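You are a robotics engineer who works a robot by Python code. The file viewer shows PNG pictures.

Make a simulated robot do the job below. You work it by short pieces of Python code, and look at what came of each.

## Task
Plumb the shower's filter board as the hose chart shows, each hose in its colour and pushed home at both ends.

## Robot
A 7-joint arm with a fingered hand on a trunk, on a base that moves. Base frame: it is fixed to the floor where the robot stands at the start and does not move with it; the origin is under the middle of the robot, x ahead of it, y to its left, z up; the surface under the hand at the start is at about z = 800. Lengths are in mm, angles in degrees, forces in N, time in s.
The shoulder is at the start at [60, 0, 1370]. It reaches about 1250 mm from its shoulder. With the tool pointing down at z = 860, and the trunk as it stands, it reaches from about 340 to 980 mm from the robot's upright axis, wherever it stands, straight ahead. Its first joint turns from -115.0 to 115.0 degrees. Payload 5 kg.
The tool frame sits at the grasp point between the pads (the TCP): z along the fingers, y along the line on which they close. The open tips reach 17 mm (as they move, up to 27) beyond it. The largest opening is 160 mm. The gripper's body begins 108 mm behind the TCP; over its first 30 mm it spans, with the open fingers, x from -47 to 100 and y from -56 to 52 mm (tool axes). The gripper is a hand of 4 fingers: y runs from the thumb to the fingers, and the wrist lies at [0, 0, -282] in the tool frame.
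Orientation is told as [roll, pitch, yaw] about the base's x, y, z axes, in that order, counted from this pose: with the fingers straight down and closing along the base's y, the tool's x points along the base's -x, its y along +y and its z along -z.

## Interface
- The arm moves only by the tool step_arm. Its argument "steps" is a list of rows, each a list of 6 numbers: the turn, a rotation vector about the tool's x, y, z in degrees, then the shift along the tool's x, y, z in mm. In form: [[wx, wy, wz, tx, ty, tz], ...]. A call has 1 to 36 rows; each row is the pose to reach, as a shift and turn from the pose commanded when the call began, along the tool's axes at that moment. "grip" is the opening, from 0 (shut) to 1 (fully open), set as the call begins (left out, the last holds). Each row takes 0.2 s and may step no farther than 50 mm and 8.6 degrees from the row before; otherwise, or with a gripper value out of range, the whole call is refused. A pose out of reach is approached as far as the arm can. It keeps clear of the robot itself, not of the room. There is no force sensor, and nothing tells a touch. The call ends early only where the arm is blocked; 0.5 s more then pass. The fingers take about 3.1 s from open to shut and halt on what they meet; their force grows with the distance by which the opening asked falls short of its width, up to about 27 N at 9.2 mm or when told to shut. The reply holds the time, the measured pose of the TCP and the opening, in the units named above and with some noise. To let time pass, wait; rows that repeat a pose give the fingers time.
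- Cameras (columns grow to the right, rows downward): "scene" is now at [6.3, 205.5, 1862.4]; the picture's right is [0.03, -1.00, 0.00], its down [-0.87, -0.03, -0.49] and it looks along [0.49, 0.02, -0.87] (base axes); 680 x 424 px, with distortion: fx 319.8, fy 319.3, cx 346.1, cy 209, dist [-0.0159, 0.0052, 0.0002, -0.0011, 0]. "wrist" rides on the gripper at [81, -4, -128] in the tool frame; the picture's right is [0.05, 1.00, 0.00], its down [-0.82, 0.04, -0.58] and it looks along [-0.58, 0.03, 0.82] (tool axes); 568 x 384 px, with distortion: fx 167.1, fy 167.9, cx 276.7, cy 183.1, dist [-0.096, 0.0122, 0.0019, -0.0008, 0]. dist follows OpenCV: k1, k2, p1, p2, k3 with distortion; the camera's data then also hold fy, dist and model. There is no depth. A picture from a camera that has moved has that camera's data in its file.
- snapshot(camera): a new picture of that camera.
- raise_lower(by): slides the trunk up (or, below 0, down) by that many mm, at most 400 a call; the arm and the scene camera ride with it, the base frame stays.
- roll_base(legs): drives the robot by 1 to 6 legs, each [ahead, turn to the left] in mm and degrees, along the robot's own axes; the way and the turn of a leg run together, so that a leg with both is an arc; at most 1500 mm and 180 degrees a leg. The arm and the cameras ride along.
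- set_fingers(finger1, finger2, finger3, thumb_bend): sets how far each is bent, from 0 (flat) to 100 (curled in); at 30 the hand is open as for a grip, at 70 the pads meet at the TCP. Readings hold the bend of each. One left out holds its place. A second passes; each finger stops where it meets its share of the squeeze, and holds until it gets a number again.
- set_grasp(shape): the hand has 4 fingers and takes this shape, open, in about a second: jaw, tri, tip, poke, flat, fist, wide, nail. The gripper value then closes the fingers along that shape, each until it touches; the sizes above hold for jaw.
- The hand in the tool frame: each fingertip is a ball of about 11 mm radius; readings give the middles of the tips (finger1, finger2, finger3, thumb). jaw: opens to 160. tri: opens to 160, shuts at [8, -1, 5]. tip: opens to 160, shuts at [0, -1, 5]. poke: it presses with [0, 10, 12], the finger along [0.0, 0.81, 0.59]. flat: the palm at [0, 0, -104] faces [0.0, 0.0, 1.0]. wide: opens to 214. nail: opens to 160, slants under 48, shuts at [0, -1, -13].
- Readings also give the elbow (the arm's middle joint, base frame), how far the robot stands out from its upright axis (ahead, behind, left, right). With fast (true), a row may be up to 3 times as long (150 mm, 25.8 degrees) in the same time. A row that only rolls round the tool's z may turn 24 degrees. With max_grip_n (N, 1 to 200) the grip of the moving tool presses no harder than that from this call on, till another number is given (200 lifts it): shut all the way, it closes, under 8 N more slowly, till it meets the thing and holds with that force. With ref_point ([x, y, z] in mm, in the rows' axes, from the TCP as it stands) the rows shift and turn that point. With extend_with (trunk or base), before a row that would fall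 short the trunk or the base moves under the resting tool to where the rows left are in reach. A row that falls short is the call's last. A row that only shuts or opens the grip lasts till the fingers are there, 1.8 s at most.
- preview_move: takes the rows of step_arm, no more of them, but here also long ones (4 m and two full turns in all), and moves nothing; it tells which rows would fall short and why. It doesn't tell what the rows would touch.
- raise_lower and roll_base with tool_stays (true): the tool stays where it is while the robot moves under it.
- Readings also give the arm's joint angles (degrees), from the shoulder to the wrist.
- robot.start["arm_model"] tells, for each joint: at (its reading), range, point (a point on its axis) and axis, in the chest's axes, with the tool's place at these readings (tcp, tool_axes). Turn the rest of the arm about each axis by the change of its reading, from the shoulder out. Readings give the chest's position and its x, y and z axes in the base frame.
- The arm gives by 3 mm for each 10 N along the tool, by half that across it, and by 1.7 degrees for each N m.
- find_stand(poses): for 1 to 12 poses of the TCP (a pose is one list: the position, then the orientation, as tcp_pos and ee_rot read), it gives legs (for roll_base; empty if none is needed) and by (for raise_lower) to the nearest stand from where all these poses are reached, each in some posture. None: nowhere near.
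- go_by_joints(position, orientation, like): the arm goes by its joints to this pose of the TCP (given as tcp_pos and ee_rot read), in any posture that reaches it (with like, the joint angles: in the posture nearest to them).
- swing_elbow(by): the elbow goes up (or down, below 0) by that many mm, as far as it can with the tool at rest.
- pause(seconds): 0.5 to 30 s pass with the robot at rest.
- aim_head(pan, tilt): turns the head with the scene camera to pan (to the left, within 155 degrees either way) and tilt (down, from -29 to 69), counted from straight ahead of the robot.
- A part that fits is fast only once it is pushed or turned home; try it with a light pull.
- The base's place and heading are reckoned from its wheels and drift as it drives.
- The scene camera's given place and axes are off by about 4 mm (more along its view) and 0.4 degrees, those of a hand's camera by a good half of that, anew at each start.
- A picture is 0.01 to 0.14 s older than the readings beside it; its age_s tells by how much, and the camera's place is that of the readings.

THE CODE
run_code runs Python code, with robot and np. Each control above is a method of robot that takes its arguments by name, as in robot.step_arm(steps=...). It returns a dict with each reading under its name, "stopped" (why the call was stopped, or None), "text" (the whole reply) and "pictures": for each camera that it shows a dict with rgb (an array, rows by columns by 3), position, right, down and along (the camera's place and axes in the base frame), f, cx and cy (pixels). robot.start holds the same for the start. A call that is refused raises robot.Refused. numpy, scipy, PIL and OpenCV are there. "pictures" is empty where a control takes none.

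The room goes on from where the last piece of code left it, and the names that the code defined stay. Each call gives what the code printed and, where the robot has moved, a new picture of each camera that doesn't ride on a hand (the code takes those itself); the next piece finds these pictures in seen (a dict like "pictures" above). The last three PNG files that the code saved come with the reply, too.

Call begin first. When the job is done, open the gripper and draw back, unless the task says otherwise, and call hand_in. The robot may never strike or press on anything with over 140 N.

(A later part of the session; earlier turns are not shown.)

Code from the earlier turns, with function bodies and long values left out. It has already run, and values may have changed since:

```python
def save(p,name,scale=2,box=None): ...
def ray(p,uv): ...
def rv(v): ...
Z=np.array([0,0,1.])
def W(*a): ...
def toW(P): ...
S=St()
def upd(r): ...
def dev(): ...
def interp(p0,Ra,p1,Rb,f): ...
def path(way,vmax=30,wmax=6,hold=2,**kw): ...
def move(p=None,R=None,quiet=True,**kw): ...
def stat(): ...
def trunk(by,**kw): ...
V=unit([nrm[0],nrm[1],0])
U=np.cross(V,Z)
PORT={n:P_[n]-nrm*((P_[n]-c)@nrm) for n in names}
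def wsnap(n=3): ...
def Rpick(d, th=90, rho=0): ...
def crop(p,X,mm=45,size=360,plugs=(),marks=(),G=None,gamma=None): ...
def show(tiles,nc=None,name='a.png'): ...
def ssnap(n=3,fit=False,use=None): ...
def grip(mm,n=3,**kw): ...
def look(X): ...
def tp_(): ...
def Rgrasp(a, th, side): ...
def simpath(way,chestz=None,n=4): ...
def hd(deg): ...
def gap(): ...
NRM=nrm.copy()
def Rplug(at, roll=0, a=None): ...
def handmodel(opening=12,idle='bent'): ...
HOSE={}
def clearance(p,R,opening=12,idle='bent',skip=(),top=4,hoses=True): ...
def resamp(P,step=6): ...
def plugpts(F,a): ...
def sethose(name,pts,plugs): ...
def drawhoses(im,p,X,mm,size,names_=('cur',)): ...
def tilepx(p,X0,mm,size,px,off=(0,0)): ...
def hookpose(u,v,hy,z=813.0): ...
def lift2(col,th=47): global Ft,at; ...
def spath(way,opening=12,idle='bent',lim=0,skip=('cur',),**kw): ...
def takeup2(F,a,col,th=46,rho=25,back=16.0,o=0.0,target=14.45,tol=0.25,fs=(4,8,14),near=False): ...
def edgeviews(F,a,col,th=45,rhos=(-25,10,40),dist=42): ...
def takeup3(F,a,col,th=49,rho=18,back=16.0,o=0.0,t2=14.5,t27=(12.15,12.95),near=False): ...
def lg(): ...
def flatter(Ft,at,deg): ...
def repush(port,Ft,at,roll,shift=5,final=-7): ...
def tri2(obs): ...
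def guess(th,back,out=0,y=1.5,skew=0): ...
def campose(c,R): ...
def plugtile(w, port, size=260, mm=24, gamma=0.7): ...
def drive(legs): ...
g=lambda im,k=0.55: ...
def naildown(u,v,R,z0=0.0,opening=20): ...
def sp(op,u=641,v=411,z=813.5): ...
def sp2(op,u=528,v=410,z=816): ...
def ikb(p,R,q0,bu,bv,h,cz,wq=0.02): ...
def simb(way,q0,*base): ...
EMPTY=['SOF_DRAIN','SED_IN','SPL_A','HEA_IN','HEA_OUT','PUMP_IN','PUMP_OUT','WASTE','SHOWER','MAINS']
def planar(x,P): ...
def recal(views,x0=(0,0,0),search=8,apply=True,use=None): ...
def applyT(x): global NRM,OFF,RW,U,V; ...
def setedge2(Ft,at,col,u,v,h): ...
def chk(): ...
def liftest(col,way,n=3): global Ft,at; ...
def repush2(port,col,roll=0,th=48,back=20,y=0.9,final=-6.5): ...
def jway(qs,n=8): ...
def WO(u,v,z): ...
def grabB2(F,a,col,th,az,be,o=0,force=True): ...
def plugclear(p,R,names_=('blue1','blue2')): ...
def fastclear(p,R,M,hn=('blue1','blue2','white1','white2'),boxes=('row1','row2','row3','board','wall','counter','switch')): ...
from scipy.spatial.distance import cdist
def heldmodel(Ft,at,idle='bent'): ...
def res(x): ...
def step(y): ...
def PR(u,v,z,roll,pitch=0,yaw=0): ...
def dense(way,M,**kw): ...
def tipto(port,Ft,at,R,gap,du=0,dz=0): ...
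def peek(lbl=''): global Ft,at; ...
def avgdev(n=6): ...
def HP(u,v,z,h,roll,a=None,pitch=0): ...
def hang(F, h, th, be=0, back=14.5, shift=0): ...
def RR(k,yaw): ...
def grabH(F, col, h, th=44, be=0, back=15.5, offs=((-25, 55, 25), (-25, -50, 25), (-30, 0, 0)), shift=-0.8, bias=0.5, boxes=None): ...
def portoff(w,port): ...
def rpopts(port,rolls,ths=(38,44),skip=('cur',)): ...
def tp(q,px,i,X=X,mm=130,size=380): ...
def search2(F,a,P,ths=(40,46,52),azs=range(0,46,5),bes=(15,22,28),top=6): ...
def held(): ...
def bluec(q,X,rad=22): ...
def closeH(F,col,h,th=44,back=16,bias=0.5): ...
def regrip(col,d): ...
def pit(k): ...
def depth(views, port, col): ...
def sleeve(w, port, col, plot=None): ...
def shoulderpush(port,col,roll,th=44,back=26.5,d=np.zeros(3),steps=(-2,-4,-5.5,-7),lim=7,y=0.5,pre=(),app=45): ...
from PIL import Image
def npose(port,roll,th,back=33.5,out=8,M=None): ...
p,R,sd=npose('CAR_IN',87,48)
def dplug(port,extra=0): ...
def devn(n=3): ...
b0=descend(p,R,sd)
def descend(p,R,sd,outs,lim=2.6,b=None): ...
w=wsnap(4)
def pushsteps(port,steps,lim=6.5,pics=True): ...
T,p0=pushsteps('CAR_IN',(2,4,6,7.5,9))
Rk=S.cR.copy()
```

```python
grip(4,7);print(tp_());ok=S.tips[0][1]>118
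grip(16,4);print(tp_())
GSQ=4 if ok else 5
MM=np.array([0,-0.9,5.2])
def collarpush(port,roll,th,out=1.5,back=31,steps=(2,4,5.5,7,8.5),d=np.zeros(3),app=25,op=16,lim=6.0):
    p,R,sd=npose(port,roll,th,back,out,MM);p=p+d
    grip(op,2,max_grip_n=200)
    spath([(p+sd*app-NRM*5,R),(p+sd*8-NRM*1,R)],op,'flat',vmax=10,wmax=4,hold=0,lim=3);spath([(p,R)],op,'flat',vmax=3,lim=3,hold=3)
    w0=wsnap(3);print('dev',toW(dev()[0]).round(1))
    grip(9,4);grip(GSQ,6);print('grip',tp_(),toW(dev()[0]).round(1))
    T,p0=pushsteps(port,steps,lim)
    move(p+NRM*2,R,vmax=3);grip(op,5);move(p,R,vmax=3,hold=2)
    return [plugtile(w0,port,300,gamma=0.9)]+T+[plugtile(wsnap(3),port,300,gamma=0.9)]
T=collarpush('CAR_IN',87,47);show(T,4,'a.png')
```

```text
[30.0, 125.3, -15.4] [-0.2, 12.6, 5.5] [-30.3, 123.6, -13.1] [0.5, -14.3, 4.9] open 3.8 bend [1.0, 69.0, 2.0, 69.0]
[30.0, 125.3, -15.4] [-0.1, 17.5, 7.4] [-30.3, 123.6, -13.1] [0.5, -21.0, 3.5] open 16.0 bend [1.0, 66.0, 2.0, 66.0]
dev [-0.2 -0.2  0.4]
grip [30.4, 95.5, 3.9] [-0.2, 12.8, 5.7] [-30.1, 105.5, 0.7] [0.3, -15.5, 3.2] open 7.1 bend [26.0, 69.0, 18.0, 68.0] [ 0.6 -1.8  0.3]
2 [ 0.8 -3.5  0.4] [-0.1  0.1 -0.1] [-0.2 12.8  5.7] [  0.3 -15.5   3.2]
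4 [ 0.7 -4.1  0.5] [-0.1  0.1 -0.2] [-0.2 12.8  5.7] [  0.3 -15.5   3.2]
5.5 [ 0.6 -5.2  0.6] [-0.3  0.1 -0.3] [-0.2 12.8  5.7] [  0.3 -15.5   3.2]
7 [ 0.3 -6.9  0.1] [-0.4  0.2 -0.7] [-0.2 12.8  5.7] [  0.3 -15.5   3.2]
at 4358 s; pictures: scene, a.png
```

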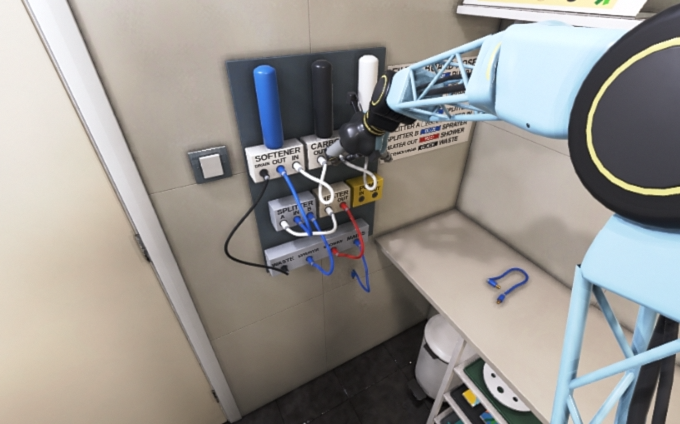

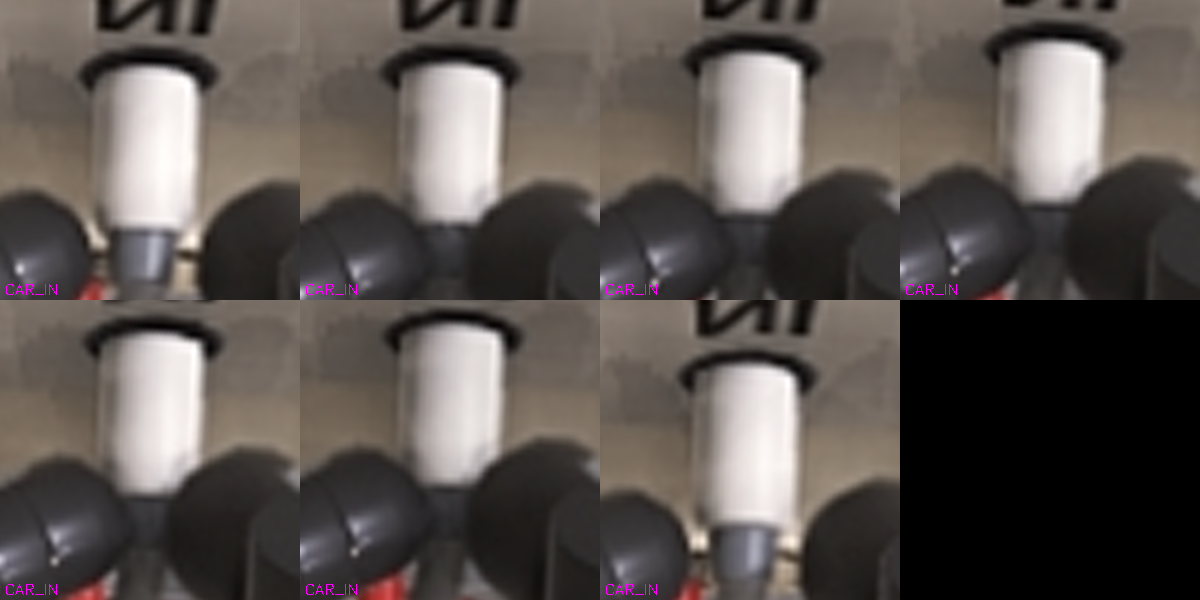

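```python
RT=Rpick(hd(90),82)
def up2TV(u,op=16):
    R=S.cR.copy()
    spath([(S.cp+Z*25-NRM*8,R),(WO(u,680,1275),R),(WO(u,660,1272),RT)],op,'flat',vmax=12,wmax=5,lim=3,hold=3)
    return wsnap(5)
w=up2TV(184);stat()
show([plugtile(w,n,380) for n in ('CAR_OUT','CAR_IN','SED_OUT')],3,'a.png')
```

```text
t 4361.8 cmdW [ 185.7   668.86 1272.  ] dev [-0.53  0.17  0.1 ] [-0.1  -0.2  -0.02] q [-18.  24.  10.  67.  -3.  81.  79.] elbW [  92.  177. 1517.] chest 1077.5 open 14.9
at 4362 s; pictures: scene, a.png
```

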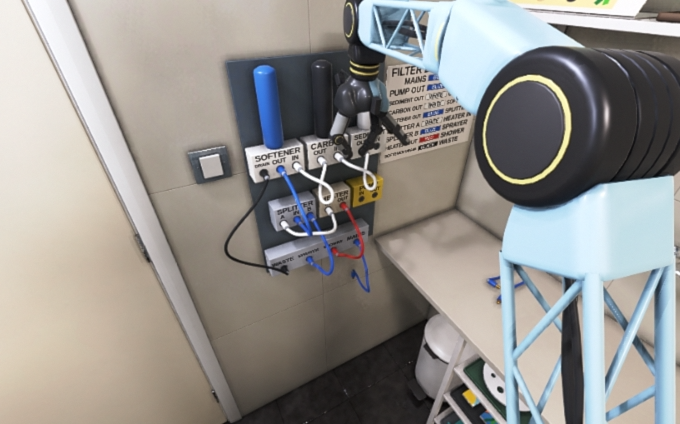

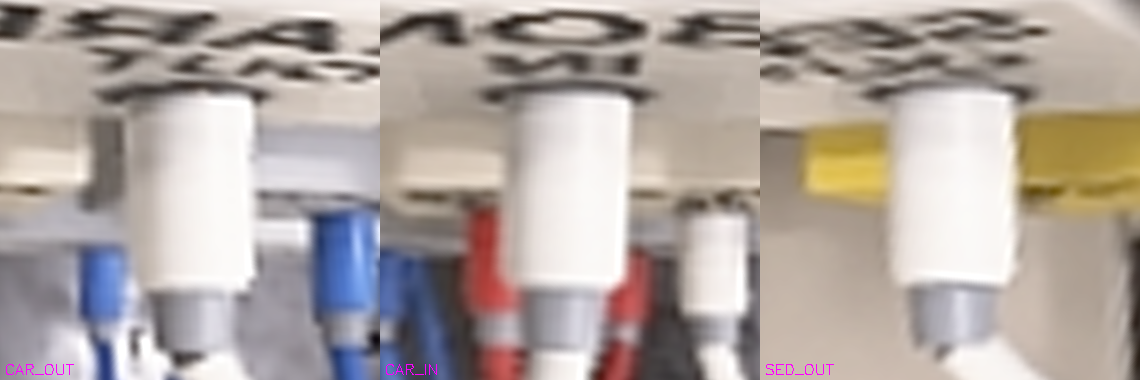

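```python
def rigid(p,R,op,idle,port):
    M,Lb=handmodel(op,idle);Q=M[:,:3]@R.T+p;best=('',999)
    for n in PORT:
        if n==port or n in EMPTY: continue
        P,r=plugpts(PORT[n],NRM);d=(cdist(Q,P)-r[None]).min(1)-M[:,3]
        if d.min()<best[1]: best=(Lb[d.argmin()]+'/'+n,round(float(d.min()),1))
    b=clearance(p,R,op,idle,hoses=False,top=1)[0]
    return best if best[1]<b[1] else b
def soft(p,R,op,idle,port):
    M,Lb=handmodel(op,idle);Q=M[:,:3]@R.T+p;best=('',999)
    for n,(P,r) in HOSE.items():
        if n=='cur': continue
        k=np.linalg.norm(P-PORT[port],axis=1)>50
        d=(cdist(Q,P[k])-r[k][None]).min(1)-M[:,3]
        if d.min()<best[1]: best=(Lb[d.argmin()]+'/'+n,round(float(d.min()),1))
    return best
def npose2(port,roll,th,back=31,out=1.5):
    a=np.array([np.sin(np.radians(abs(th))),0,np.cos(np.radians(abs(th)))]);R=Rplug(a,roll);side=rv(-NRM*roll)@U
    if th<0: R=R@rv(np.array([0,0,180.]))
    return PORT[port]-NRM*back+side*out-R@MM,R,side
def psearch(port,rolls,ths,top=10,out=2):
    o=[]
    for roll in rolls:
        for th in ths:
            p,R,sd=npose2(port,roll,th,33,out)
            c=[rigid(p,R,14,'flat',port),rigid(p,R,8,'bent',port),rigid(p+NRM*6,R,9,'flat',port)]
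            s_=min([soft(p,R,14,'flat',port),soft(p,R,8,'bent',port)],key=lambda x:x[1]);c=min(c,key=lambda x:x[1])
            o.append((min(c[1],6)+0.3*min(s_[1],3),roll,th,c,s_,rigid(p+NRM*6,R,9,'bent',port)))
    for x in sorted(o,key=lambda x:-x[0])[:top]: print(port,x[1:])
psearch('SOF_IN',range(30,151,5),(-45,-38,-30,-22,22,30,38,45))
psearch('SOF_DRAIN',range(80,200,10),(22,30,38,45))
```

```text
SOF_IN (150, -45, ('f2/SOF_OUT', 11.2), ('f1/blue1', 3.4), ('f2/SOF_OUT', 11.2))
SOF_IN (150, 38, ('f1/cans', 9), ('th/blue1', 2.3), ('f1/cans', 3))
SOF_IN (150, 45, ('f1/cans', 6), ('th/blue1', 1.8), ('f1/cans', 0))
SOF_IN (150, 30, ('th/SOF_OUT', 11.0), ('th/blue1', 0.8), ('f1/cans', 6))
SOF_IN (145, -45, ('f2/SOF_OUT', 8.3), ('f2/blue1', 0.4), ('f2/SOF_OUT', 8.3))
SOF_IN (70, -30, ('f2/SOF_OUT', 6.6), ('th/white1', 0.3), ('f3/row1', 3))
SOF_IN (145, 30, ('th/SOF_OUT', 8.4), ('th/blue1', 0.0), ('f1/cans', 6))
SOF_IN (145, 38, ('th/SOF_OUT', 6.6), ('th/blue1', -1.1), ('f1/cans', 3))
SOF_IN (70, -22, ('f2/SOF_OUT', 5.7), ('th/white1', -0.6), ('f1/SOF_DRAIN', 2.9))
SOF_IN (145, -38, ('f2/SOF_OUT', 9.6), ('f1/blue1', -1.6), ('f2/SOF_OUT', 9.6))
SOF_DRAIN (120, 22, ('f2/SOF_OUT', 11.0), ('f2/blue1', 11.6), ('f1/cans', 10))
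SOF_DRAIN (120, 30, ('f2/SOF_OUT', 11.8), ('f2/blue1', 12.0), ('f1/cans', 6))
SOF_DRAIN (120, 38, ('f1/cans', 9), ('f2/blue1', 12.3), ('f1/cans', 3))
SOF_DRAIN (120, 45, ('f1/cans', 6), ('f2/blue1', 12.6), ('f1/cans', 0))
SOF_DRAIN (130, 22, ('th/row1', 15), ('f2/blue1', 15.7), ('f1/cans', 10))
SOF_DRAIN (130, 30, ('f1/cans', 12), ('f2/blue1', 15.6), ('f1/cans', 6))
SOF_DRAIN (130, 38, ('f1/cans', 9), ('f2/blue1', 15.5), ('f1/cans', 3))
SOF_DRAIN (130, 45, ('f1/cans', 6), ('f2/blue1', 15.5), ('f1/cans', 0))
SOF_DRAIN (140, 22, ('th/row1', 15), ('f2/blue1', 18.7), ('f1/cans', 10))
SOF_DRAIN (140, 30, ('f1/cans', 12), ('f2/blue1', 18.6), ('f1/cans', 6))
at 4362 s; pictures: none, as the robot has not moved
```

```python
spath([(WO(250,640,1300),RT)],16,'flat',vmax=20,lim=3,hold=3);w=wsnap(4);s=ssnap(4)
X=WO(120,720,1030);im=crop(s,X,330,1100);drawhoses(im,s,X,330,1100,('blue1','blue2','white1','white2','white3','red'))
Image.fromarray(im).save('a.png');save(w,'b.png',2)
```

```text
at 4364 s; pictures: scene, a.png, b.png
```

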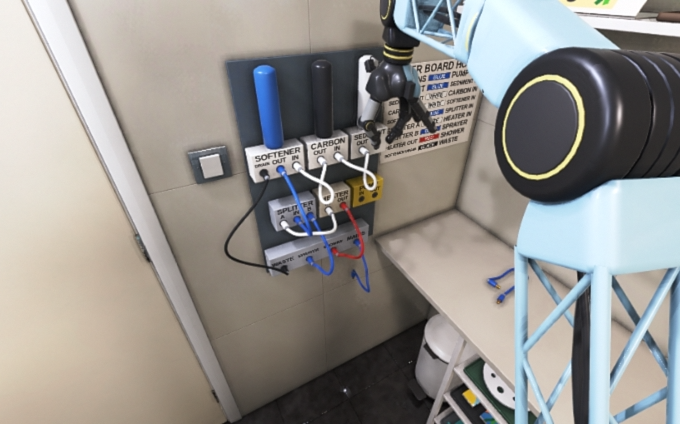

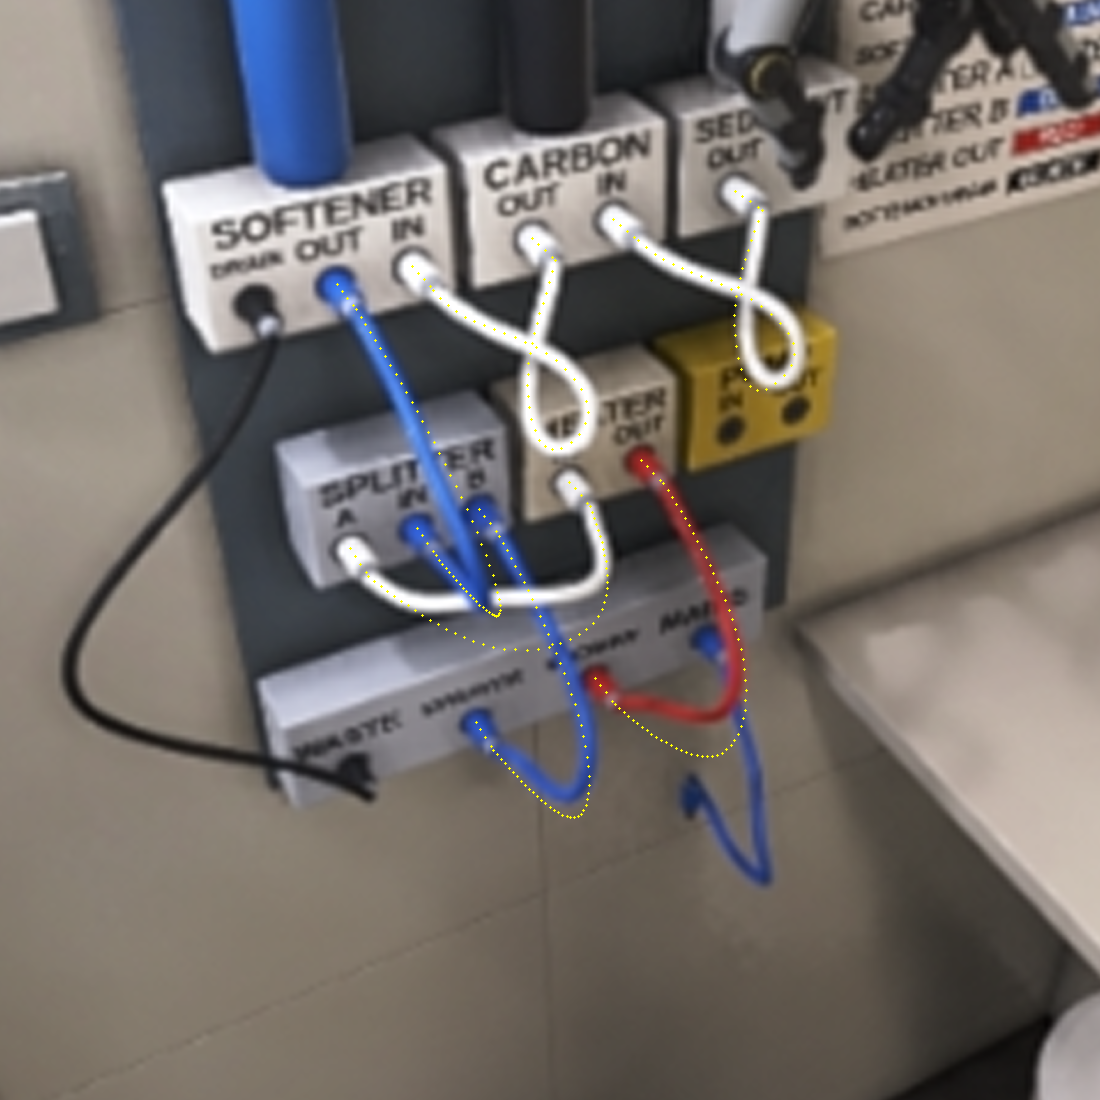

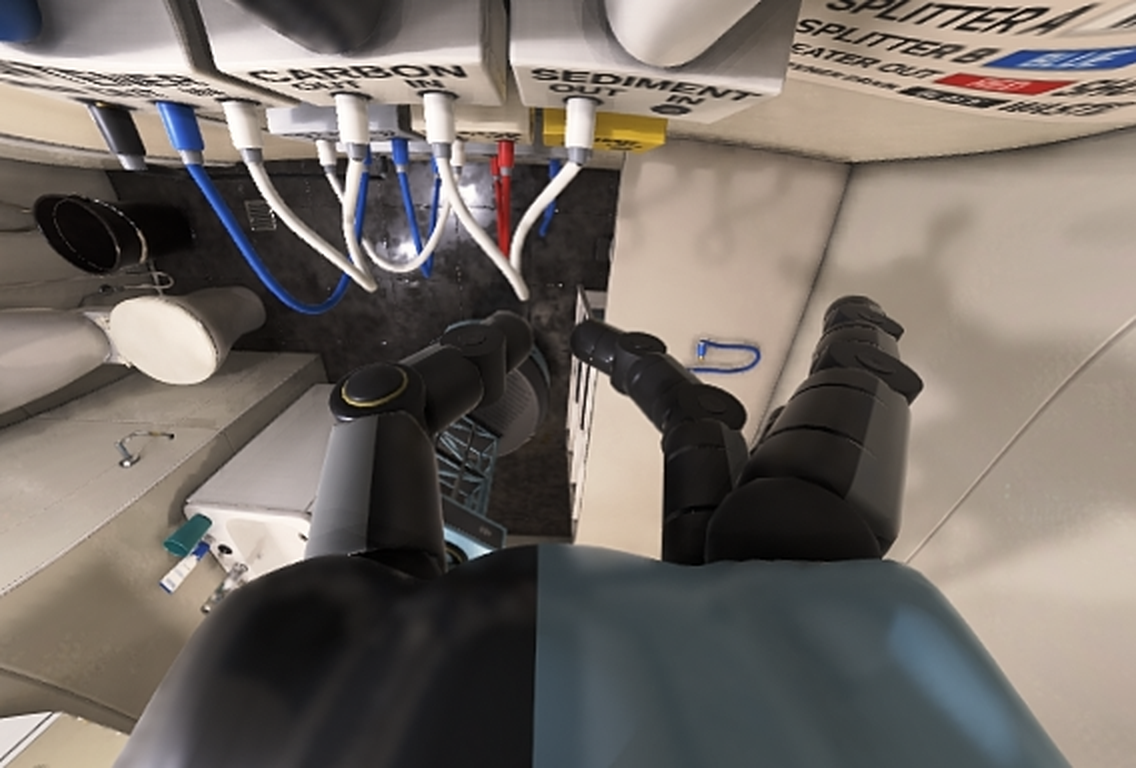

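```python
def onV(p,uv,v):
    d=ray(p,uv);t=(v-p['position']@V)/(d@V);return p['position']+t*d
vv=(PORT['WASTE']@V)-33
pts=[onV(s,tilepx(s,X,330,1100,px),vv) for px in [(275,335),(255,400),(200,480),(120,570),(72,650),(80,710),(170,750),(290,770),(370,797)]]
print(toW(np.array(pts)).round())
sethose('black',pts,[(PORT['SOF_DRAIN'],NRM),(PORT['WASTE'],NRM)])
sethose('dangle',[WO(254,731,880),WO(254,680,830),WO(254,641,765),WO(254,690,715),WO(254,785,706),WO(254,785,660)],[(PORT['MAINS'],NRM)])
psearch('HEA_IN',range(0,360,10),(-55,-45,-35,-25,25,35,45,55),top=14)
psearch('SPL_A',range(90,280,15),(-45,-30,30,45),top=5)
psearch('SPL_IN',range(0,360,10),(-55,-45,-35,-25,25,35,45,55),top=8)
psearch('WASTE',range(90,330,15),(-45,-30,30,45),top=5)
```

```text
[[ -21.  731. 1217.]
 [ -36.  731. 1183.]
 [ -70.  731. 1145.]
 [-118.  731. 1105.]
 [-151.  731. 1064.]
 [-155.  731. 1023.]
 [-116.  731.  974.]
 [ -53.  731.  927.]
 [  -7.  731.  880.]]
HEA_IN (0, -55, ('th/row2', 14), ('th/white3', 10.3), ('th/row2', 14))
HEA_IN (0, -45, ('th/row2', 14), ('th/white3', 10.2), ('th/row2', 14))
HEA_IN (10, -55, ('f3/row1', 12), ('th/white3', 10.9), ('th/row2', 14))
HEA_IN (10, -45, ('th/row2', 14), ('th/red', 9.6), ('th/row2', 14))
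HEA_IN (20, 55, ('f1/row3', 6), ('f3/red', 6.8), ('th/row2', 14))
HEA_IN (30, -45, ('th/HEA_OUT', 12.5), ('f1/white1', 3.5), ('th/HEA_OUT', 12.5))
HEA_IN (340, -55, ('th/row2', 14), ('f1/white2', 8.6), ('f3/row2', 12))
HEA_IN (350, -55, ('th/row2', 14), ('th/white3', 9.7), ('th/row2', 14))
HEA_IN (350, -45, ('th/row2', 14), ('palm/red', 4.4), ('th/row2', 14))
HEA_IN (330, -55, ('f3/row2', 8), ('f1/white2', 2.7), ('f3/row2', 3))
HEA_IN (30, 55, ('f2/HEA_OUT', 11.6), ('th/white2', 2.6), ('f2/HEA_OUT', 11.6))
HEA_IN (30, -55, ('th/HEA_OUT', 9.8), ('f1/white1', 1.4), ('th/HEA_OUT', 9.8))
HEA_IN (20, -55, ('f3/row1', 11), ('f1/white1', 0.1), ('th/row2', 14))
HEA_IN (0, -35, ('th/row2', 14), ('palm/red', -1.1), ('th/row2', 14))
SPL_A (120, -45, ('th/SPL_IN', 11.0), ('th/white3', 6.4), ('th/SPL_IN', 11.1))
SPL_A (120, 45, ('f1/row2', 9), ('f2/white3', 9.5), ('f1/row2', 6))
SPL_A (135, -45, ('th/row2', 14), ('f3/black', 4.4), ('th/row2', 14))
SPL_A (135, -30, ('th/SPL_IN', 14.5), ('f3/black', 3.2), ('th/SPL_IN', 14.5))
SPL_A (135, 30, ('th/row2', 14), ('f3/blue1', 3.4), ('th/row2', 14))
SPL_IN (150, -55, ('f2/SPL_A', 9.3), ('th/blue1', 7.1), ('f2/SPL_A', 9.3))
SPL_IN (150, -45, ('f2/SPL_A', 10.8), ('th/blue1', 7.0), ('f2/SPL_A', 10.8))
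SPL_IN (150, 45, ('th/SPL_A', 7.5), ('f3/white1', 4.8), ('th/SPL_A', 7.5))
SPL_IN (160, -55, ('f3/row3', 7), ('th/blue1', 6.9), ('th/row2', 14))
SPL_IN (160, -45, ('f3/row3', 12), ('th/blue1', 6.8), ('th/row2', 14))
SPL_IN (160, -35, ('th/row2', 14), ('th/blue1', 6.6), ('th/row2', 14))
SPL_IN (170, -45, ('f3/row3', 8), ('th/blue1', 6.6), ('th/row2', 14))
SPL_IN (170, -35, ('f3/row3', 14), ('th/blue1', 6.5), ('th/row2', 14))
WASTE (90, -30, ('th/row3', 14), ('th/blue2', 6.6), ('th/row3', 14))
WASTE (105, -45, ('th/row3', 14), ('f3/black', 13.7), ('th/row3', 14))
WASTE (105, -30, ('th/row3', 14), ('f2/black', 17.1), ('th/row3', 14))
WASTE (120, -45, ('th/row3', 14), ('f2/black', 22.6), ('th/row3', 14))
WASTE (120, -30, ('th/row3', 14), ('f2/black', 23.9), ('th/row3', 14))
at 4364 s; pictures: none, as the robot has not moved
```

```python
def pathrep(way,op,idle,port,n=6,start=None):
    p0,Ra=(S.cp,S.cR) if start is None else start
    for p,R in way:
        a=[];b=[]
        for f in np.linspace(0,1,n+1)[1:]:
            pp,RR=interp(p0,Ra,p,R,f);a.append(rigid(pp,RR,op,idle,port));b.append(soft(pp,RR,op,idle,port))
        print(toW(p).round(),min(a,key=lambda x:x[1]),min(b,key=lambda x:x[1]));p0,Ra=p,R
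pH,RH,sdH=npose2('HEA_IN',20,53,32,1.5)
Rm=interp(S.cp,S.cR,pH,RH,0.6)[1]
wayH=[(WO(300,590,1280),S.cR),(WO(330,560,1200),Rm),(WO(330,590,1080),RH),(pH+U*130-NRM*20,RH),(pH+U*90-NRM*3,RH),(pH+U*20-NRM*3,RH),(pH,RH)]
pathrep(wayH,30,'flat','HEA_IN',n=10)
simpath(wayH,1000)
```

```text
[ 302.  599. 1280.] ('cam/cans', 39) ('th/white2', 77.8)
[ 332.  569. 1200.] ('wrist/shelf', 84) ('th/white2', 86.0)
[ 332.  599. 1080.] ('wrist/shelf', 100) ('th/white2', 84.8)
[ 286.  709. 1051.] ('th/row2', 39) ('th/red', 61.8)
[ 246.  726. 1051.] ('f1/row3', 18) ('th/red', 23.4)
[ 176.  726. 1051.] ('th/HEA_OUT', 7.3) ('th/red', 7.2)
[ 156.  729. 1051.] ('f1/row3', 11) ('f3/red', 6.8)
[ 302.  599. 1280.] [-8. 22.  9. 59. -0. 91. 67.] 0.0 elb [ 124.  147. 1446.] wr [ 302.  560. 1559.]
[ 332.  569. 1200.] [12. 23.  9. 79. 43. 85. 56.] 0.0 elb [ 190.  102. 1443.] wr [ 495.  447. 1395.]
[ 332.  599. 1080.] [17. 34. 10. 92. 68. 84. 43.] 0.0 elb [ 269.  136. 1388.] wr [ 543.  429. 1156.]
[ 286.  709. 1051.] [ 8. 41. 11. 83. 71. 77. 46.] 0.0 elb [ 268.  203. 1348.] wr [ 498.  539. 1128.]
[ 246.  726. 1051.] [ 5. 40. 11. 86. 73. 74. 45.] 0.0 elb [ 250.  210. 1355.] wr [ 458.  556. 1128.]
[ 176.  726. 1051.] [ 1. 36. 11. 93. 77. 70. 42.] 0.0 elb [ 216.  207. 1378.] wr [ 388.  556. 1128.]
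[ 156.  729. 1051.] [-0. 35. 11. 94. 78. 69. 42.] 0.0 elb [ 207.  208. 1383.] wr [ 368.  559. 1128.]
at 4364 s; pictures: none, as the robot has not moved
```

```python
grip(30,2);trunk(-78,tool_stays=True)
spath(wayH[:5],30,'flat',vmax=25,wmax=6,lim=5,hold=3);stat()
w=wsnap(4);portoff(w,'PUMP_IN')
im=crop(w,PORT['HEA_OUT']-NRM*25,90,900,plugs=[dplug('HEA_OUT',0.7),dplug('HEA_IN',0.7)],gamma=0.7);Image.fromarray(im).save('a.png')
```

```text
t 4372.2 cmdW [ 246.46  725.81 1051.3 ] dev [-0.61 -0.41 -0.2 ] [-0.16 -0.01 -0.29] q [12. 41. 21. 86. 68. 69. 47.] elbW [ 279.  192. 1350.] chest 1001.4 open 28.3
PUMP_IN [0.5 0.  0.1] rms 0.18 ell 0.07 rad 11.0 view [-0.85  0.36 -0.4 ]
at 4372 s; pictures: scene, a.png
```

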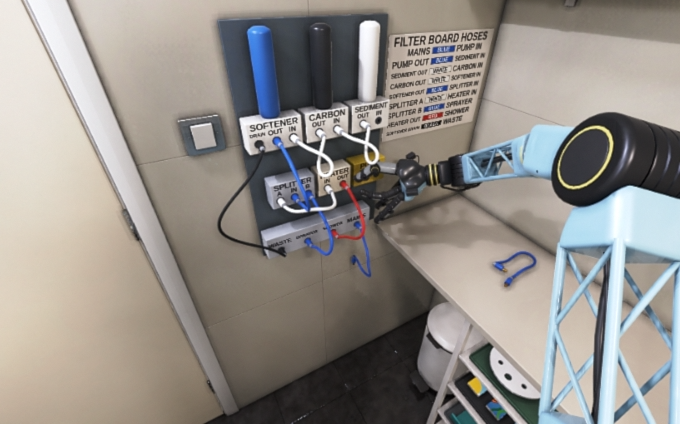

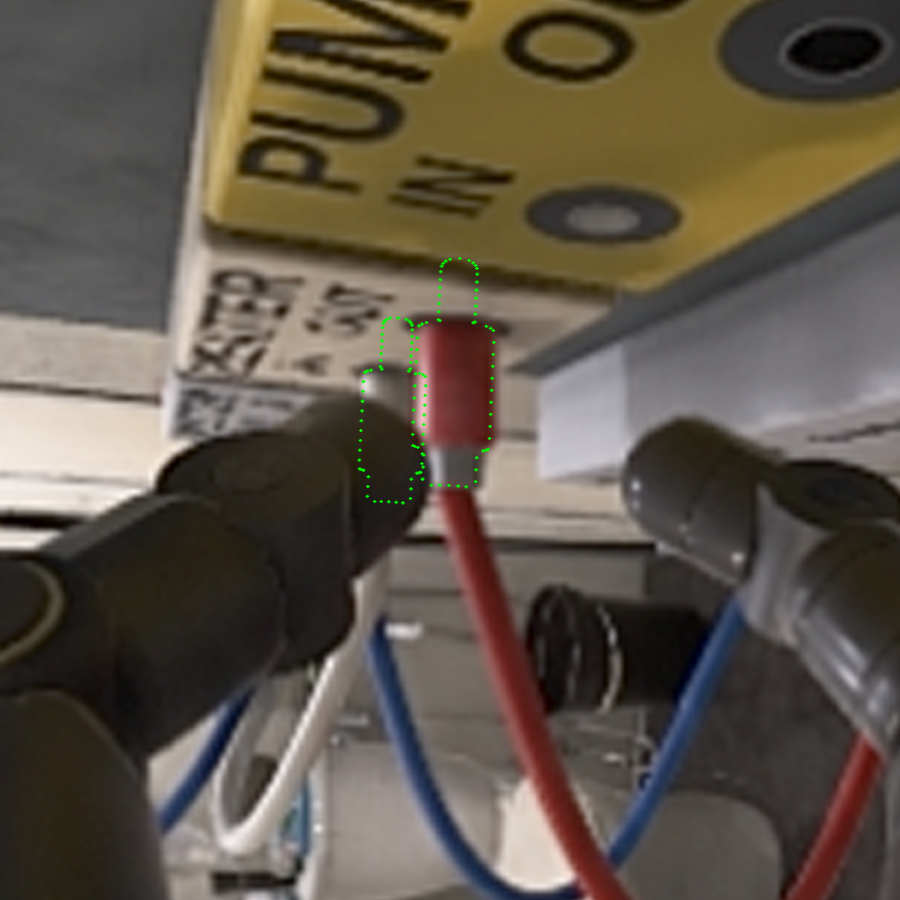

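```python
spath(wayH[5:],30,'flat',vmax=6,lim=5,hold=3);stat()
w=wsnap(4)
im=crop(w,PORT['HEA_IN']-NRM*25,70,700,plugs=[dplug('HEA_IN',2.2)],gamma=0.7);show([im,plugtile(w,'HEA_IN',700)],2,'a.png')
```

```text
t 4376.5 cmdW [ 156.46  728.81 1051.31] dev [ 0.63 -1.36 -0.91] [-0.16 -0.01 -0.29] q [ 9. 37. 24. 94. 72. 62. 43.] elbW [ 247.  187. 1374.] chest 1001.4 open 28.3
at 4377 s; pictures: scene, a.png
```

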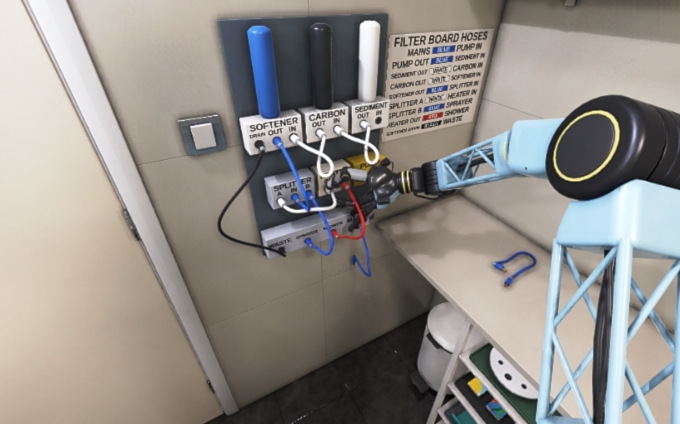

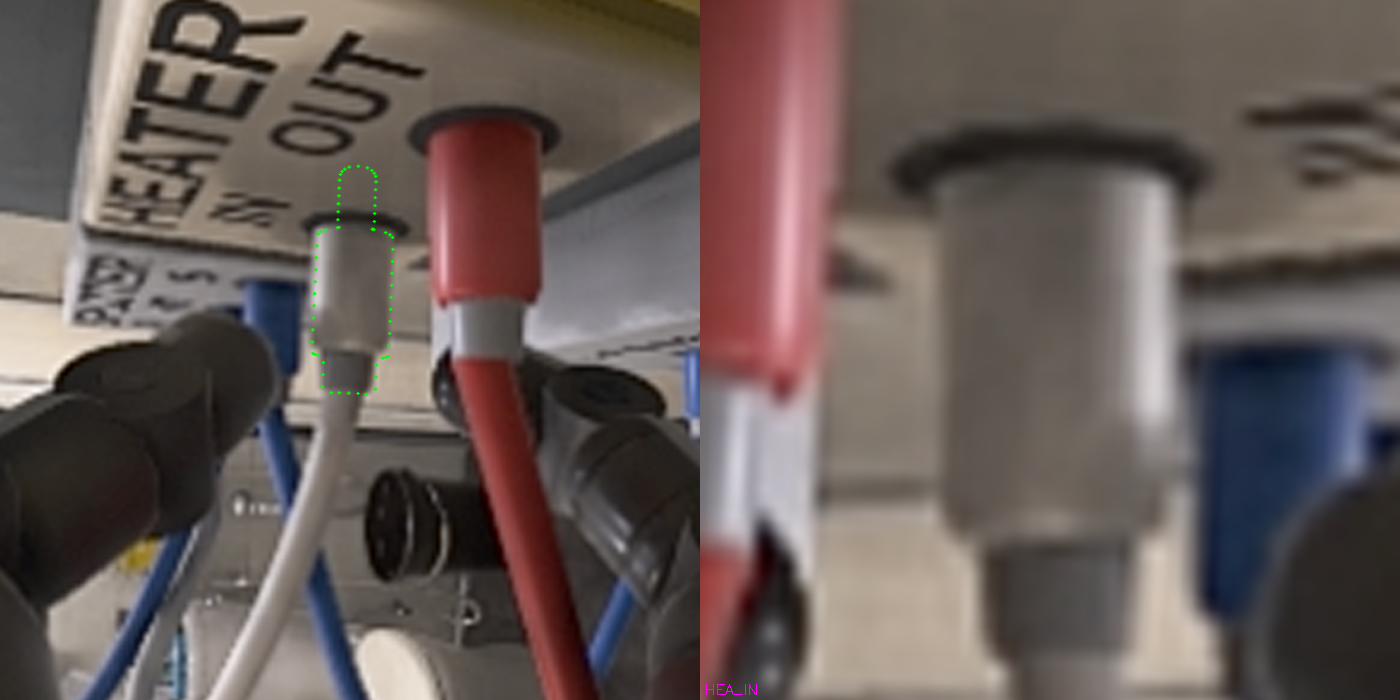

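```python
def dopush(port,steps=(2,4,5.5,7,8.5),op=16,lim=5.5,flat=False):
    p,R=S.cp.copy(),S.cR.copy();w0=wsnap(3);b=dev()[0]
    grip(16,4);grip(9,4);grip(4,6);print('grip',tp_(),toW(dev()[0]-b).round(1))
    if flat:
        upd(robot.set_fingers(finger1=0,finger3=0));upd(robot.pause(seconds=0.5));print('flat',tp_())
    T,p0=pushsteps(port,steps,lim-b@NRM)
    move(p+NRM*2,R,vmax=3);grip(op,5);move(p,R,vmax=3,hold=2)
    return [plugtile(w0,port,300,gamma=0.8)]+T+[plugtile(wsnap(3),port,300,gamma=0.8)]
move(S.cp-S.cR[:,1]*1.0+NRM*1.0,S.cR,vmax=3)
T=dopush('HEA_IN',op=30);show(T,4,'a.png')
```

```text
grip [30.0, 94.6, 4.1] [0.6, 13.3, 6.0] [-29.7, 94.0, 4.4] [-0.1, -15.0, 3.7] open 7.8 bend [28.0, 69.0, 27.0, 68.0] [ 1.1 -0.8 -0.1]
2 [ 0.7 -3.8  0.1] [-0.2  0.1 -0.2] [-0.3 13.4  5. ] [ -0.1 -15.    3.7]
4 [ 1.  -4.9  0.9] [-0.3  0.1  0. ] [-0.3 13.4  5. ] [ -0.1 -15.    3.7]
5.5 [ 1.  -5.8  0.9] [-0.2  0.1 -0.1] [-0.3 13.4  5. ] [ -0.1 -15.    3.7]
7 [ 0.3 -6.9 -0.2] [-0.4  0.   0.1] [-0.3 13.4  5. ] [ -0.1 -15.    3.7]
8.5 [ 0.5 -8.1 -0.2] [-0.4  0.   0.1] [-0.3 13.4  5. ] [  0.2 -15.1   3. ]
at 4390 s; pictures: scene, a.png
```

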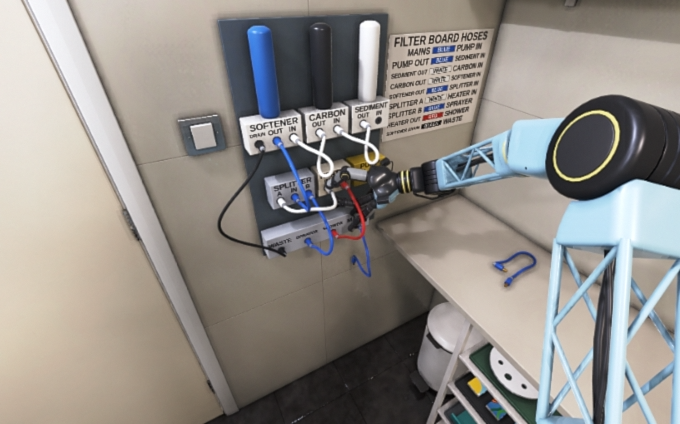

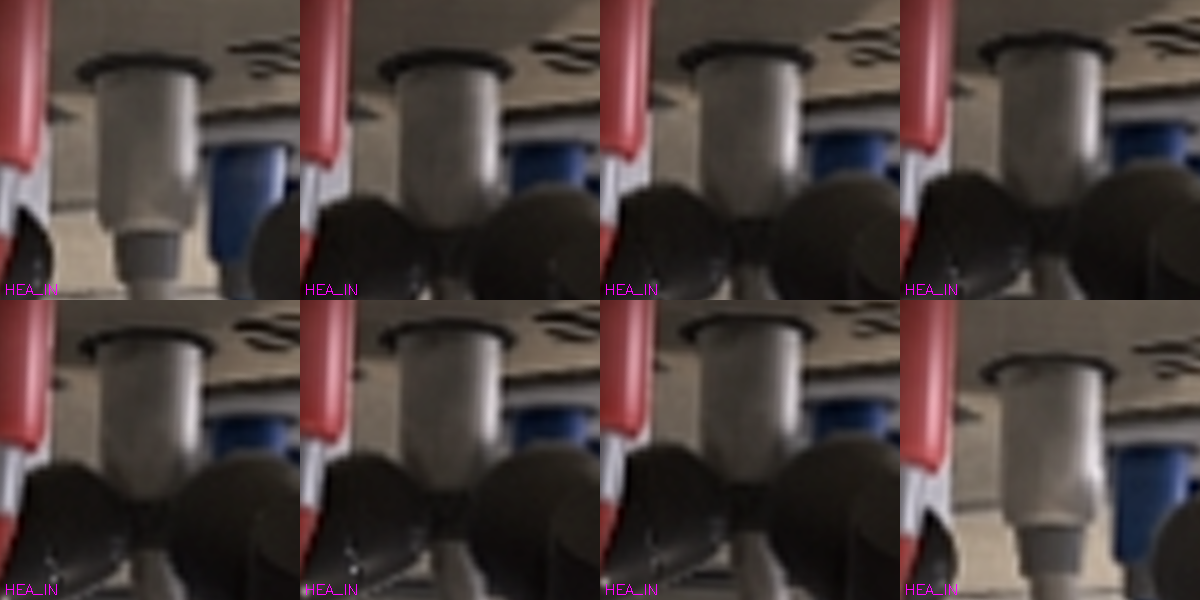

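```python
spath([wayH[5],wayH[4]],30,'flat',vmax=6,lim=5,hold=0)
spath([(wayH[4][0]+W(25,-5,35),RH)],30,'flat',vmax=10,lim=5,hold=3)
w=wsnap(5)
show([plugtile(w,n,380) for n in ('HEA_IN','HEA_OUT','SPL_B')],3,'a.png');stat()
```

```text
t 4396.0 cmdW [ 271.46  720.81 1086.3 ] dev [-0.68 -1.34 -0.8 ] [-0.16 -0.01 -0.19] q [13. 40. 20. 82. 66. 73. 51.] elbW [ 277.  183. 1357.] chest 999.5 open 30.0
at 4396 s; pictures: scene, a.png
```

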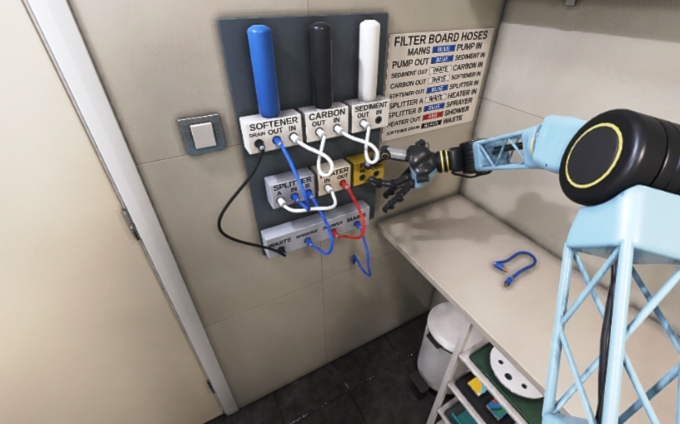

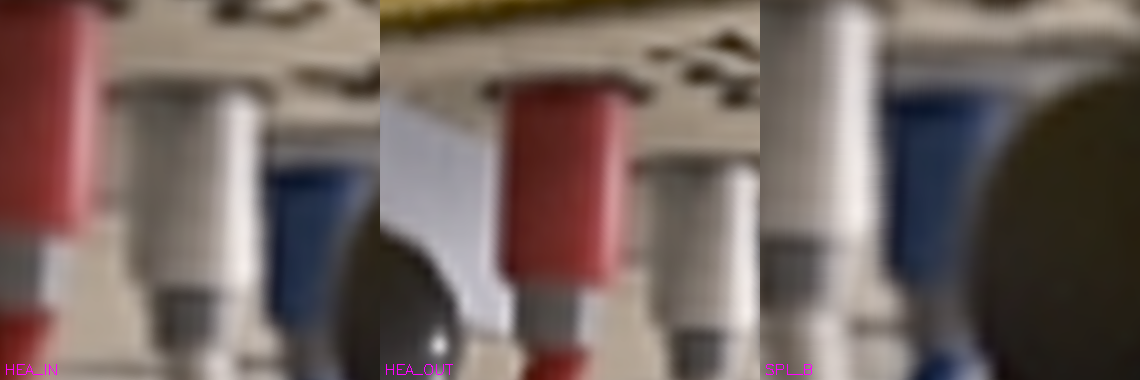

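```python
spath([(WO(330,600,1090),RH)],30,'flat',vmax=20,lim=5,hold=1)
trunk(-200,tool_stays=True);stat()
Xd=WO(254,720,780);look(WO(254,720,850));s=ssnap(5,fit=False)
Image.fromarray(crop(s,Xd,150,900,gamma=0.75)).save('a.png');print(toW(s['position']))
```

```text
t 4401.8 cmdW [ 331.7   608.86 1090.  ] dev [-0.87 -0.24  0.8 ] [-0.16 -0.01 -0.09] q [22. 28. 19. 76. 65. 88. 65.] elbW [ 238.   91. 1226.] chest 800.7 open 30.0
[-174.17   53.04 1337.75]
at 4403 s; pictures: scene, a.png
```

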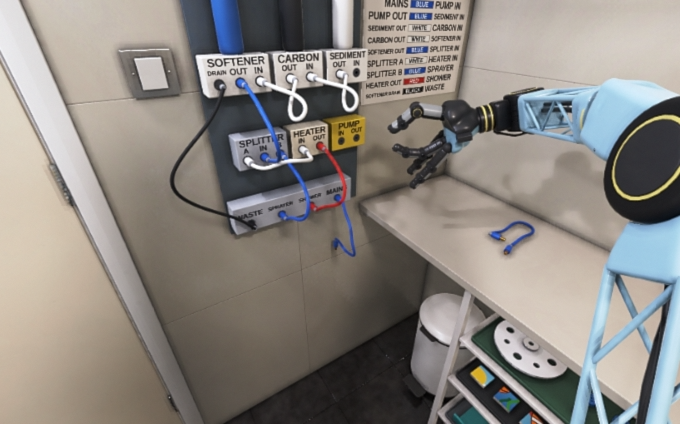

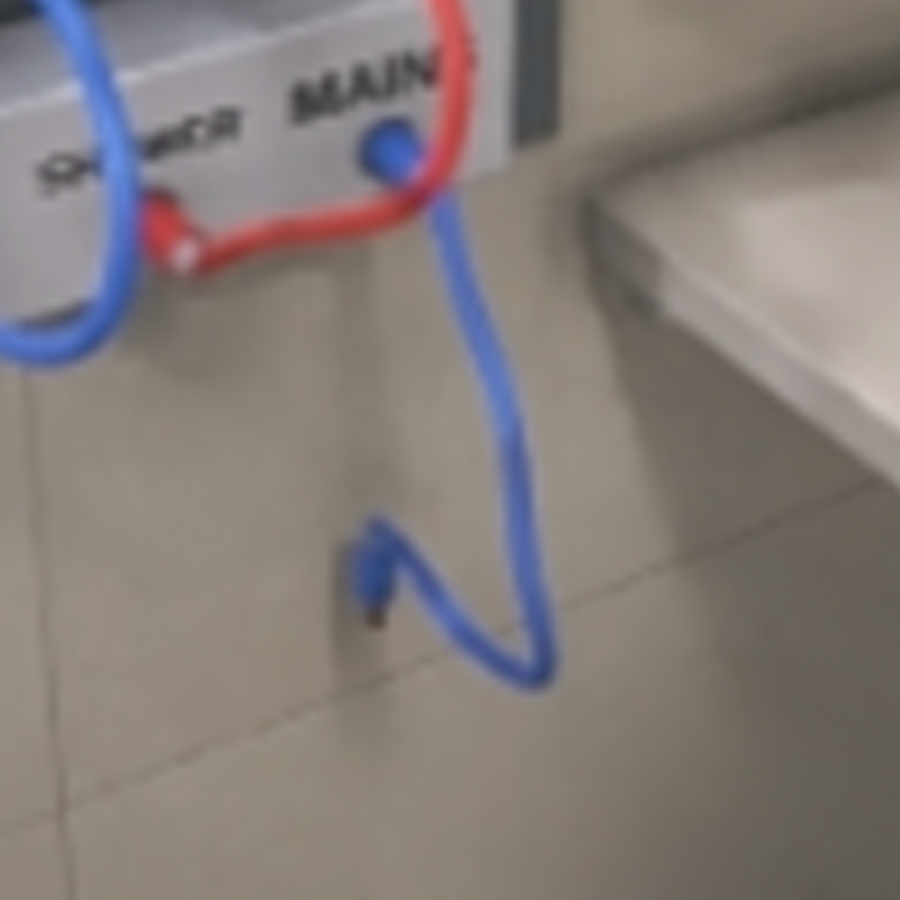

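```python
TB=PORT['MAINS']-NRM*32.5
def onplane(p,uv,P0,n):
    d=ray(p,uv);return p['position']+d*((P0-p['position'])@n)/(d@n)
px=[(440,195),(462,290),(505,400),(520,520),(540,630),(540,678),(490,655),(430,590),(378,522),(375,625)]
for phi in (260,270,280):
    n=hd(phi+90);Q=np.array([onplane(s,tilepx(s,Xd,150,900,x),TB,n) for x in px])
    print(phi,np.c_[(Q-TB)@hd(phi),Q[:,2]].round().tolist(),np.linalg.norm(np.diff(Q[:-1],axis=0),axis=1).sum().round())
```

```text
260 [[2.0, 878.0], [20.0, 853.0], [55.0, 833.0], [68.0, 796.0], [84.0, 765.0], [85.0, 746.0], [45.0, 725.0], [-8.0, 715.0], [-58.0, 710.0], [-63.0, 660.0]] 314.0
270 [[1.0, 878.0], [14.0, 849.0], [40.0, 822.0], [49.0, 781.0], [62.0, 744.0], [62.0, 725.0], [33.0, 714.0], [-6.0, 717.0], [-40.0, 725.0], [-43.0, 676.0]] 275.0
280 [[1.0, 878.0], [11.0, 847.0], [32.0, 815.0], [40.0, 772.0], [50.0, 732.0], [51.0, 712.0], [26.0, 707.0], [-4.0, 718.0], [-31.0, 732.0], [-34.0, 685.0]] 263.0
at 4403 s; pictures: none, as the robot has not moved
```

```python
CP=resamp(np.array([[0,0,880],[40,0,848],[75,0,805],[92,0,762],[70,0,730],[10,0,714],[-60,0,707]],float))
CP=np.r_[CP,[[-60,0,z] for z in range(700,659,-5)]];CR=np.r_[np.full(len(CP)-9,3.3),np.full(9,7.7)]
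def Cpts(phi): return np.c_[TB[0]+CP[:,0]*hd(phi)[0],TB[1]+CP[:,0]*hd(phi)[1],CP[:,2]]
HOSE.pop('dangle',None)
def paddle(way,phi,op=6,idle='flat',n=12):
    M,Lb=handmodel(op,idle);worst=('',999);hit=set()
    for (p0,Ra),(p1,Rb) in zip(way[:-1],way[1:]):
        for f in np.linspace(0,1,n+1)[1:]:
            p,R=interp(p0,Ra,p1,Rb,f);Q=M[:,:3]@R.T+p
            def pen(ph):
                d=cdist(Q,Cpts(ph))-M[:,3:4]-CR[None];return d.min(),Lb[d.min(1).argmin()]
            d,l=pen(phi)
            if d<0:
                hit.add(str(l))
                for k in range(1,40):
                    if pen(phi+k)[0]>=0: phi+=k;break
                    if pen(phi-k)[0]>=0: phi-=k;break
                else: return None
            if f in(0.5,1):
                c=clearance(p,R,op,idle,top=1)[0]
                if c[1]<worst[1]: worst=c
    return phi,worst,hit
def parc(h,th,z,r,a0,a1):
    R=Rgrasp(-Z,th,-hd(h));return [(np.r_[(TB+r*hd(a))[:2],z]-R@MM,R) for a in np.linspace(a0,a1,7)]
for h in (45,60,75):
    for th in (55,75):
        for z,r in ((745,78),(765,85),(785,78)):
            print(h,th,z,r,paddle(parc(h,th,z,r,228,365),258))
```

```text
45 55 745 78 (382, ('f3/wall', -19), {'f2', 'th'})
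45 55 765 85 (369, ('wrist/red', -27), {'th'})
45 55 785 78 None
45 75 745 78 None
45 75 765 85 (369, ('f3/wall', -11), {'th'})
45 75 785 78 (369, ('f3/wall', -10), {'th'})
60 55 745 78 (378, ('th/counter', -11), {'f2', 'th'})
60 55 765 85 (370, ('th/counter', -18), {'th'})
60 55 785 78 (371, ('th/counter', -4), {'th'})
60 75 745 78 (310, ('th/counter', -2), {'f1', 'th'})
60 75 765 85 (370, ('th/counter', -14), {'th'})
60 75 785 78 (371, ('th/counter', -7), {'th'})
75 55 745 78 (373, ('th/counter', -21), {'th'})
75 55 765 85 (372, ('th/counter', -27), {'th'})
75 55 785 78 (372, ('th/counter', -13), {'th'})
75 75 745 78 (333, ('th/counter', -10), {'f1', 'th'})
75 75 765 85 (372, ('th/counter', -25), {'th'})
75 75 785 78 (372, ('th/counter', -19), {'th'})
at 4403 s; pictures: none, as the robot has not moved
```

```python
def pline(h,th,z,pts):
    R=Rgrasp(-Z,th,-hd(h));return [(np.r_[(TB+U*u+V*v)[:2],z]-R@MM,R) for u,v in pts]
res=[]
for h in (45,55,65):
    for th in (65,80):
        for z in (755,775,795):
            for e in ((45,-10),(50,10),(60,0),(55,20),(40,25)):
                way=pline(h,th,z,[(-75,-75),(-20,-70),(25,-50),(e[0],-25),e])
                o=paddle(way,258,n=10)
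                if o: res.append((o[0],h,th,z,e,o[1],o[2]))
for r_ in sorted([x for x in res if x[5][1]>=8],key=lambda x:-x[0])[:14]: print(r_)
```

```text
(381, 65, 80, 795, (55, 20), ('f3/board', 9), {'th'})
(368, 65, 65, 775, (55, 20), ('th/counter', 8), {'th'})
(367, 65, 80, 795, (50, 10), ('th/counter', 15), {'th'})
(366, 65, 65, 795, (60, 0), ('f3/row3', 8), {'th'})
(366, 65, 80, 775, (55, 20), ('th/counter', 10), {'th'})
(365, 65, 65, 755, (55, 20), ('th/counter', 8), {'th'})
(365, 65, 80, 755, (55, 20), ('th/counter', 10), {'th'})
(364, 55, 80, 795, (60, 0), ('f3/board', 9), {'th'})
(357, 65, 65, 775, (50, 10), ('th/counter', 13), {'th'})
(355, 55, 65, 775, (60, 0), ('f3/wall', 10), {'th'})
(354, 55, 80, 755, (60, 0), ('f3/wall', 17), {'th'})
(354, 55, 80, 775, (60, 0), ('f3/wall', 17), {'th'})
(354, 65, 80, 775, (50, 10), ('th/counter', 15), {'th'})
(353, 55, 65, 755, (60, 0), ('f3/wall', 10), {'th'})
at 4403 s; pictures: none, as the robot has not moved
```

```python
PW=pline(65,80,785,[(-75,-75),(-20,-70),(25,-50),(52,-25),(52,12)]);print(paddle(PW,258))
HOSE['cur']=(Cpts(258),CR)
Rp=PW[0][1];Rm=interp(S.cp,S.cR,PW[0][0],Rp,0.5)[1]
wayP=[(WO(290,560,1000),interp(S.cp,S.cR,PW[0][0],Rp,0.25)[1]),(WO(200,560,880),interp(S.cp,S.cR,PW[0][0],Rp,0.7)[1]),(WO(150,580,790),Rp),PW[0]]
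pathrep(wayP,6,'flat','PUMP_IN')
for cz in (780,650): print(cz);simpath(wayP+PW[1:],cz)
F0=np.r_[(TB-60*hd(5))[:2],675];ph,Rh=hang(F0,68,44);
simpath(wayP+[(ph,Rh)],700)
```

```text
(363, ('th/counter', 13), {'th'})
[ 292.  569. 1000.] ('f1/counter', 86) ('f2/red', 89.7)
[202. 569. 880.] ('cam/counter', 53) ('f2/red', 48.3)
[152. 589. 790.] ('f3/SPRAYER', 108.3) ('th/red', 61.4)
[175. 653. 786.] ('f3/SPRAYER', 58.6) ('f3/blue2', 54.0)
780
[ 292.  569. 1000.] [ 26.  19.  19. 109.  90.  79.  64.] 0.0 elb [ 186.   45. 1240.] wr [ 454.  339. 1003.]
[202. 569. 880.] [  9.  13.  21. 143. 155.  69.  66.] 0.0 elb [ 114.   63. 1257.] wr [187. 288. 859.]
[152. 589. 790.] [-102.   72.  -92.  142.  164.   51.  172.] 2.6 elb [-395.  194.  934.] wr [ 35. 337. 842.]
[175. 653. 786.] [-96.  72. -89. 133. 164.  48. 172.] 5.1 elb [-364.  239.  936.] wr [ 59. 401. 841.]
[230. 658. 786.] [-88.  73. -89. 132. 164.  54. 172.] 1.8 elb [-325.  287.  927.] wr [113. 406. 837.]
[275. 678. 786.] [-82.  73. -87. 128. 164.  56. 172.] 0.0 elb [-285.  324.  923.] wr [158. 426. 835.]
[302. 703. 786.] [-78.  73. -86. 123. 164.  56. 172.] 0.0 elb [-257.  345.  923.] wr [185. 451. 835.]
[302. 740. 786.] [-76.  73. -85. 118. 164.  52. 172.] 0.0 elb [-248.  350.  925.] wr [185. 488. 835.]
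650
[ 292.  569. 1000.] [27. 12. 19. 99. 89. 80. 80.] 0.0 elb [ 140.   23. 1129.] wr [ 454.  339. 1003.]
[202. 569. 880.] [ 10.  -3.  21. 137. 149.  54.  82.] 0.0 elb [  16.  -29. 1151.] wr [187. 288. 859.]
[152. 589. 790.] [ 58. -18.  76. 136. 164.  30. 122.] 47.0 elb [-125.    6. 1128.] wr [ 86. 325. 867.]
[175. 653. 786.] [ 81. -18.  98. 128. 164.  29. 122.] 46.9 elb [-105.   64. 1123.] wr [106. 387. 868.]
[230. 658. 786.] [ 94. -18. 107. 127. 164.  31. 121.] 32.8 elb [ -83.   90. 1121.] wr [146. 394. 858.]
[275. 678. 786.] [109. -18. 120. 123. 164.  32. 119.] 25.3 elb [ -49.  115. 1118.] wr [182. 416. 853.]
[302. 703. 786.] [112. -18. 122. 120. 164.  28. 119.] 33.2 elb [ -42.  119. 1118.] wr [191. 431. 868.]
[302. 740. 786.] [112. -18. 124. 116. 164.  24. 119.] 56.0 elb [ -43.  119. 1117.] wr [182. 451. 886.]
[ 292.  569. 1000.] [ 27.  14.  19. 104.  89.  80.  74.] 0.0 elb [ 154.   30. 1174.] wr [ 454.  339. 1003.]
[202. 569. 880.] [ 10.   3.  21. 140. 152.  59.  76.] 0.0 elb [  50.    2. 1197.] wr [187. 288. 859.]
[152. 589. 790.] [-108.   51.  -96.  140.  164.   41.  153.] 0.0 elb [-335.  121. 1016.] wr [ 34. 337. 839.]
[175. 653. 786.] [-99.  56. -91. 131. 161.  41. 160.] 0.0 elb [-326.  187.  980.] wr [ 58. 401. 835.]
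[191. 724. 693.] [-43.  22. -18. 108. 164.  -8. 117.] 0.1 elb [  10.  171. 1149.] wr [118. 543. 896.]
at 4403 s; pictures: none, as the robot has not moved
```

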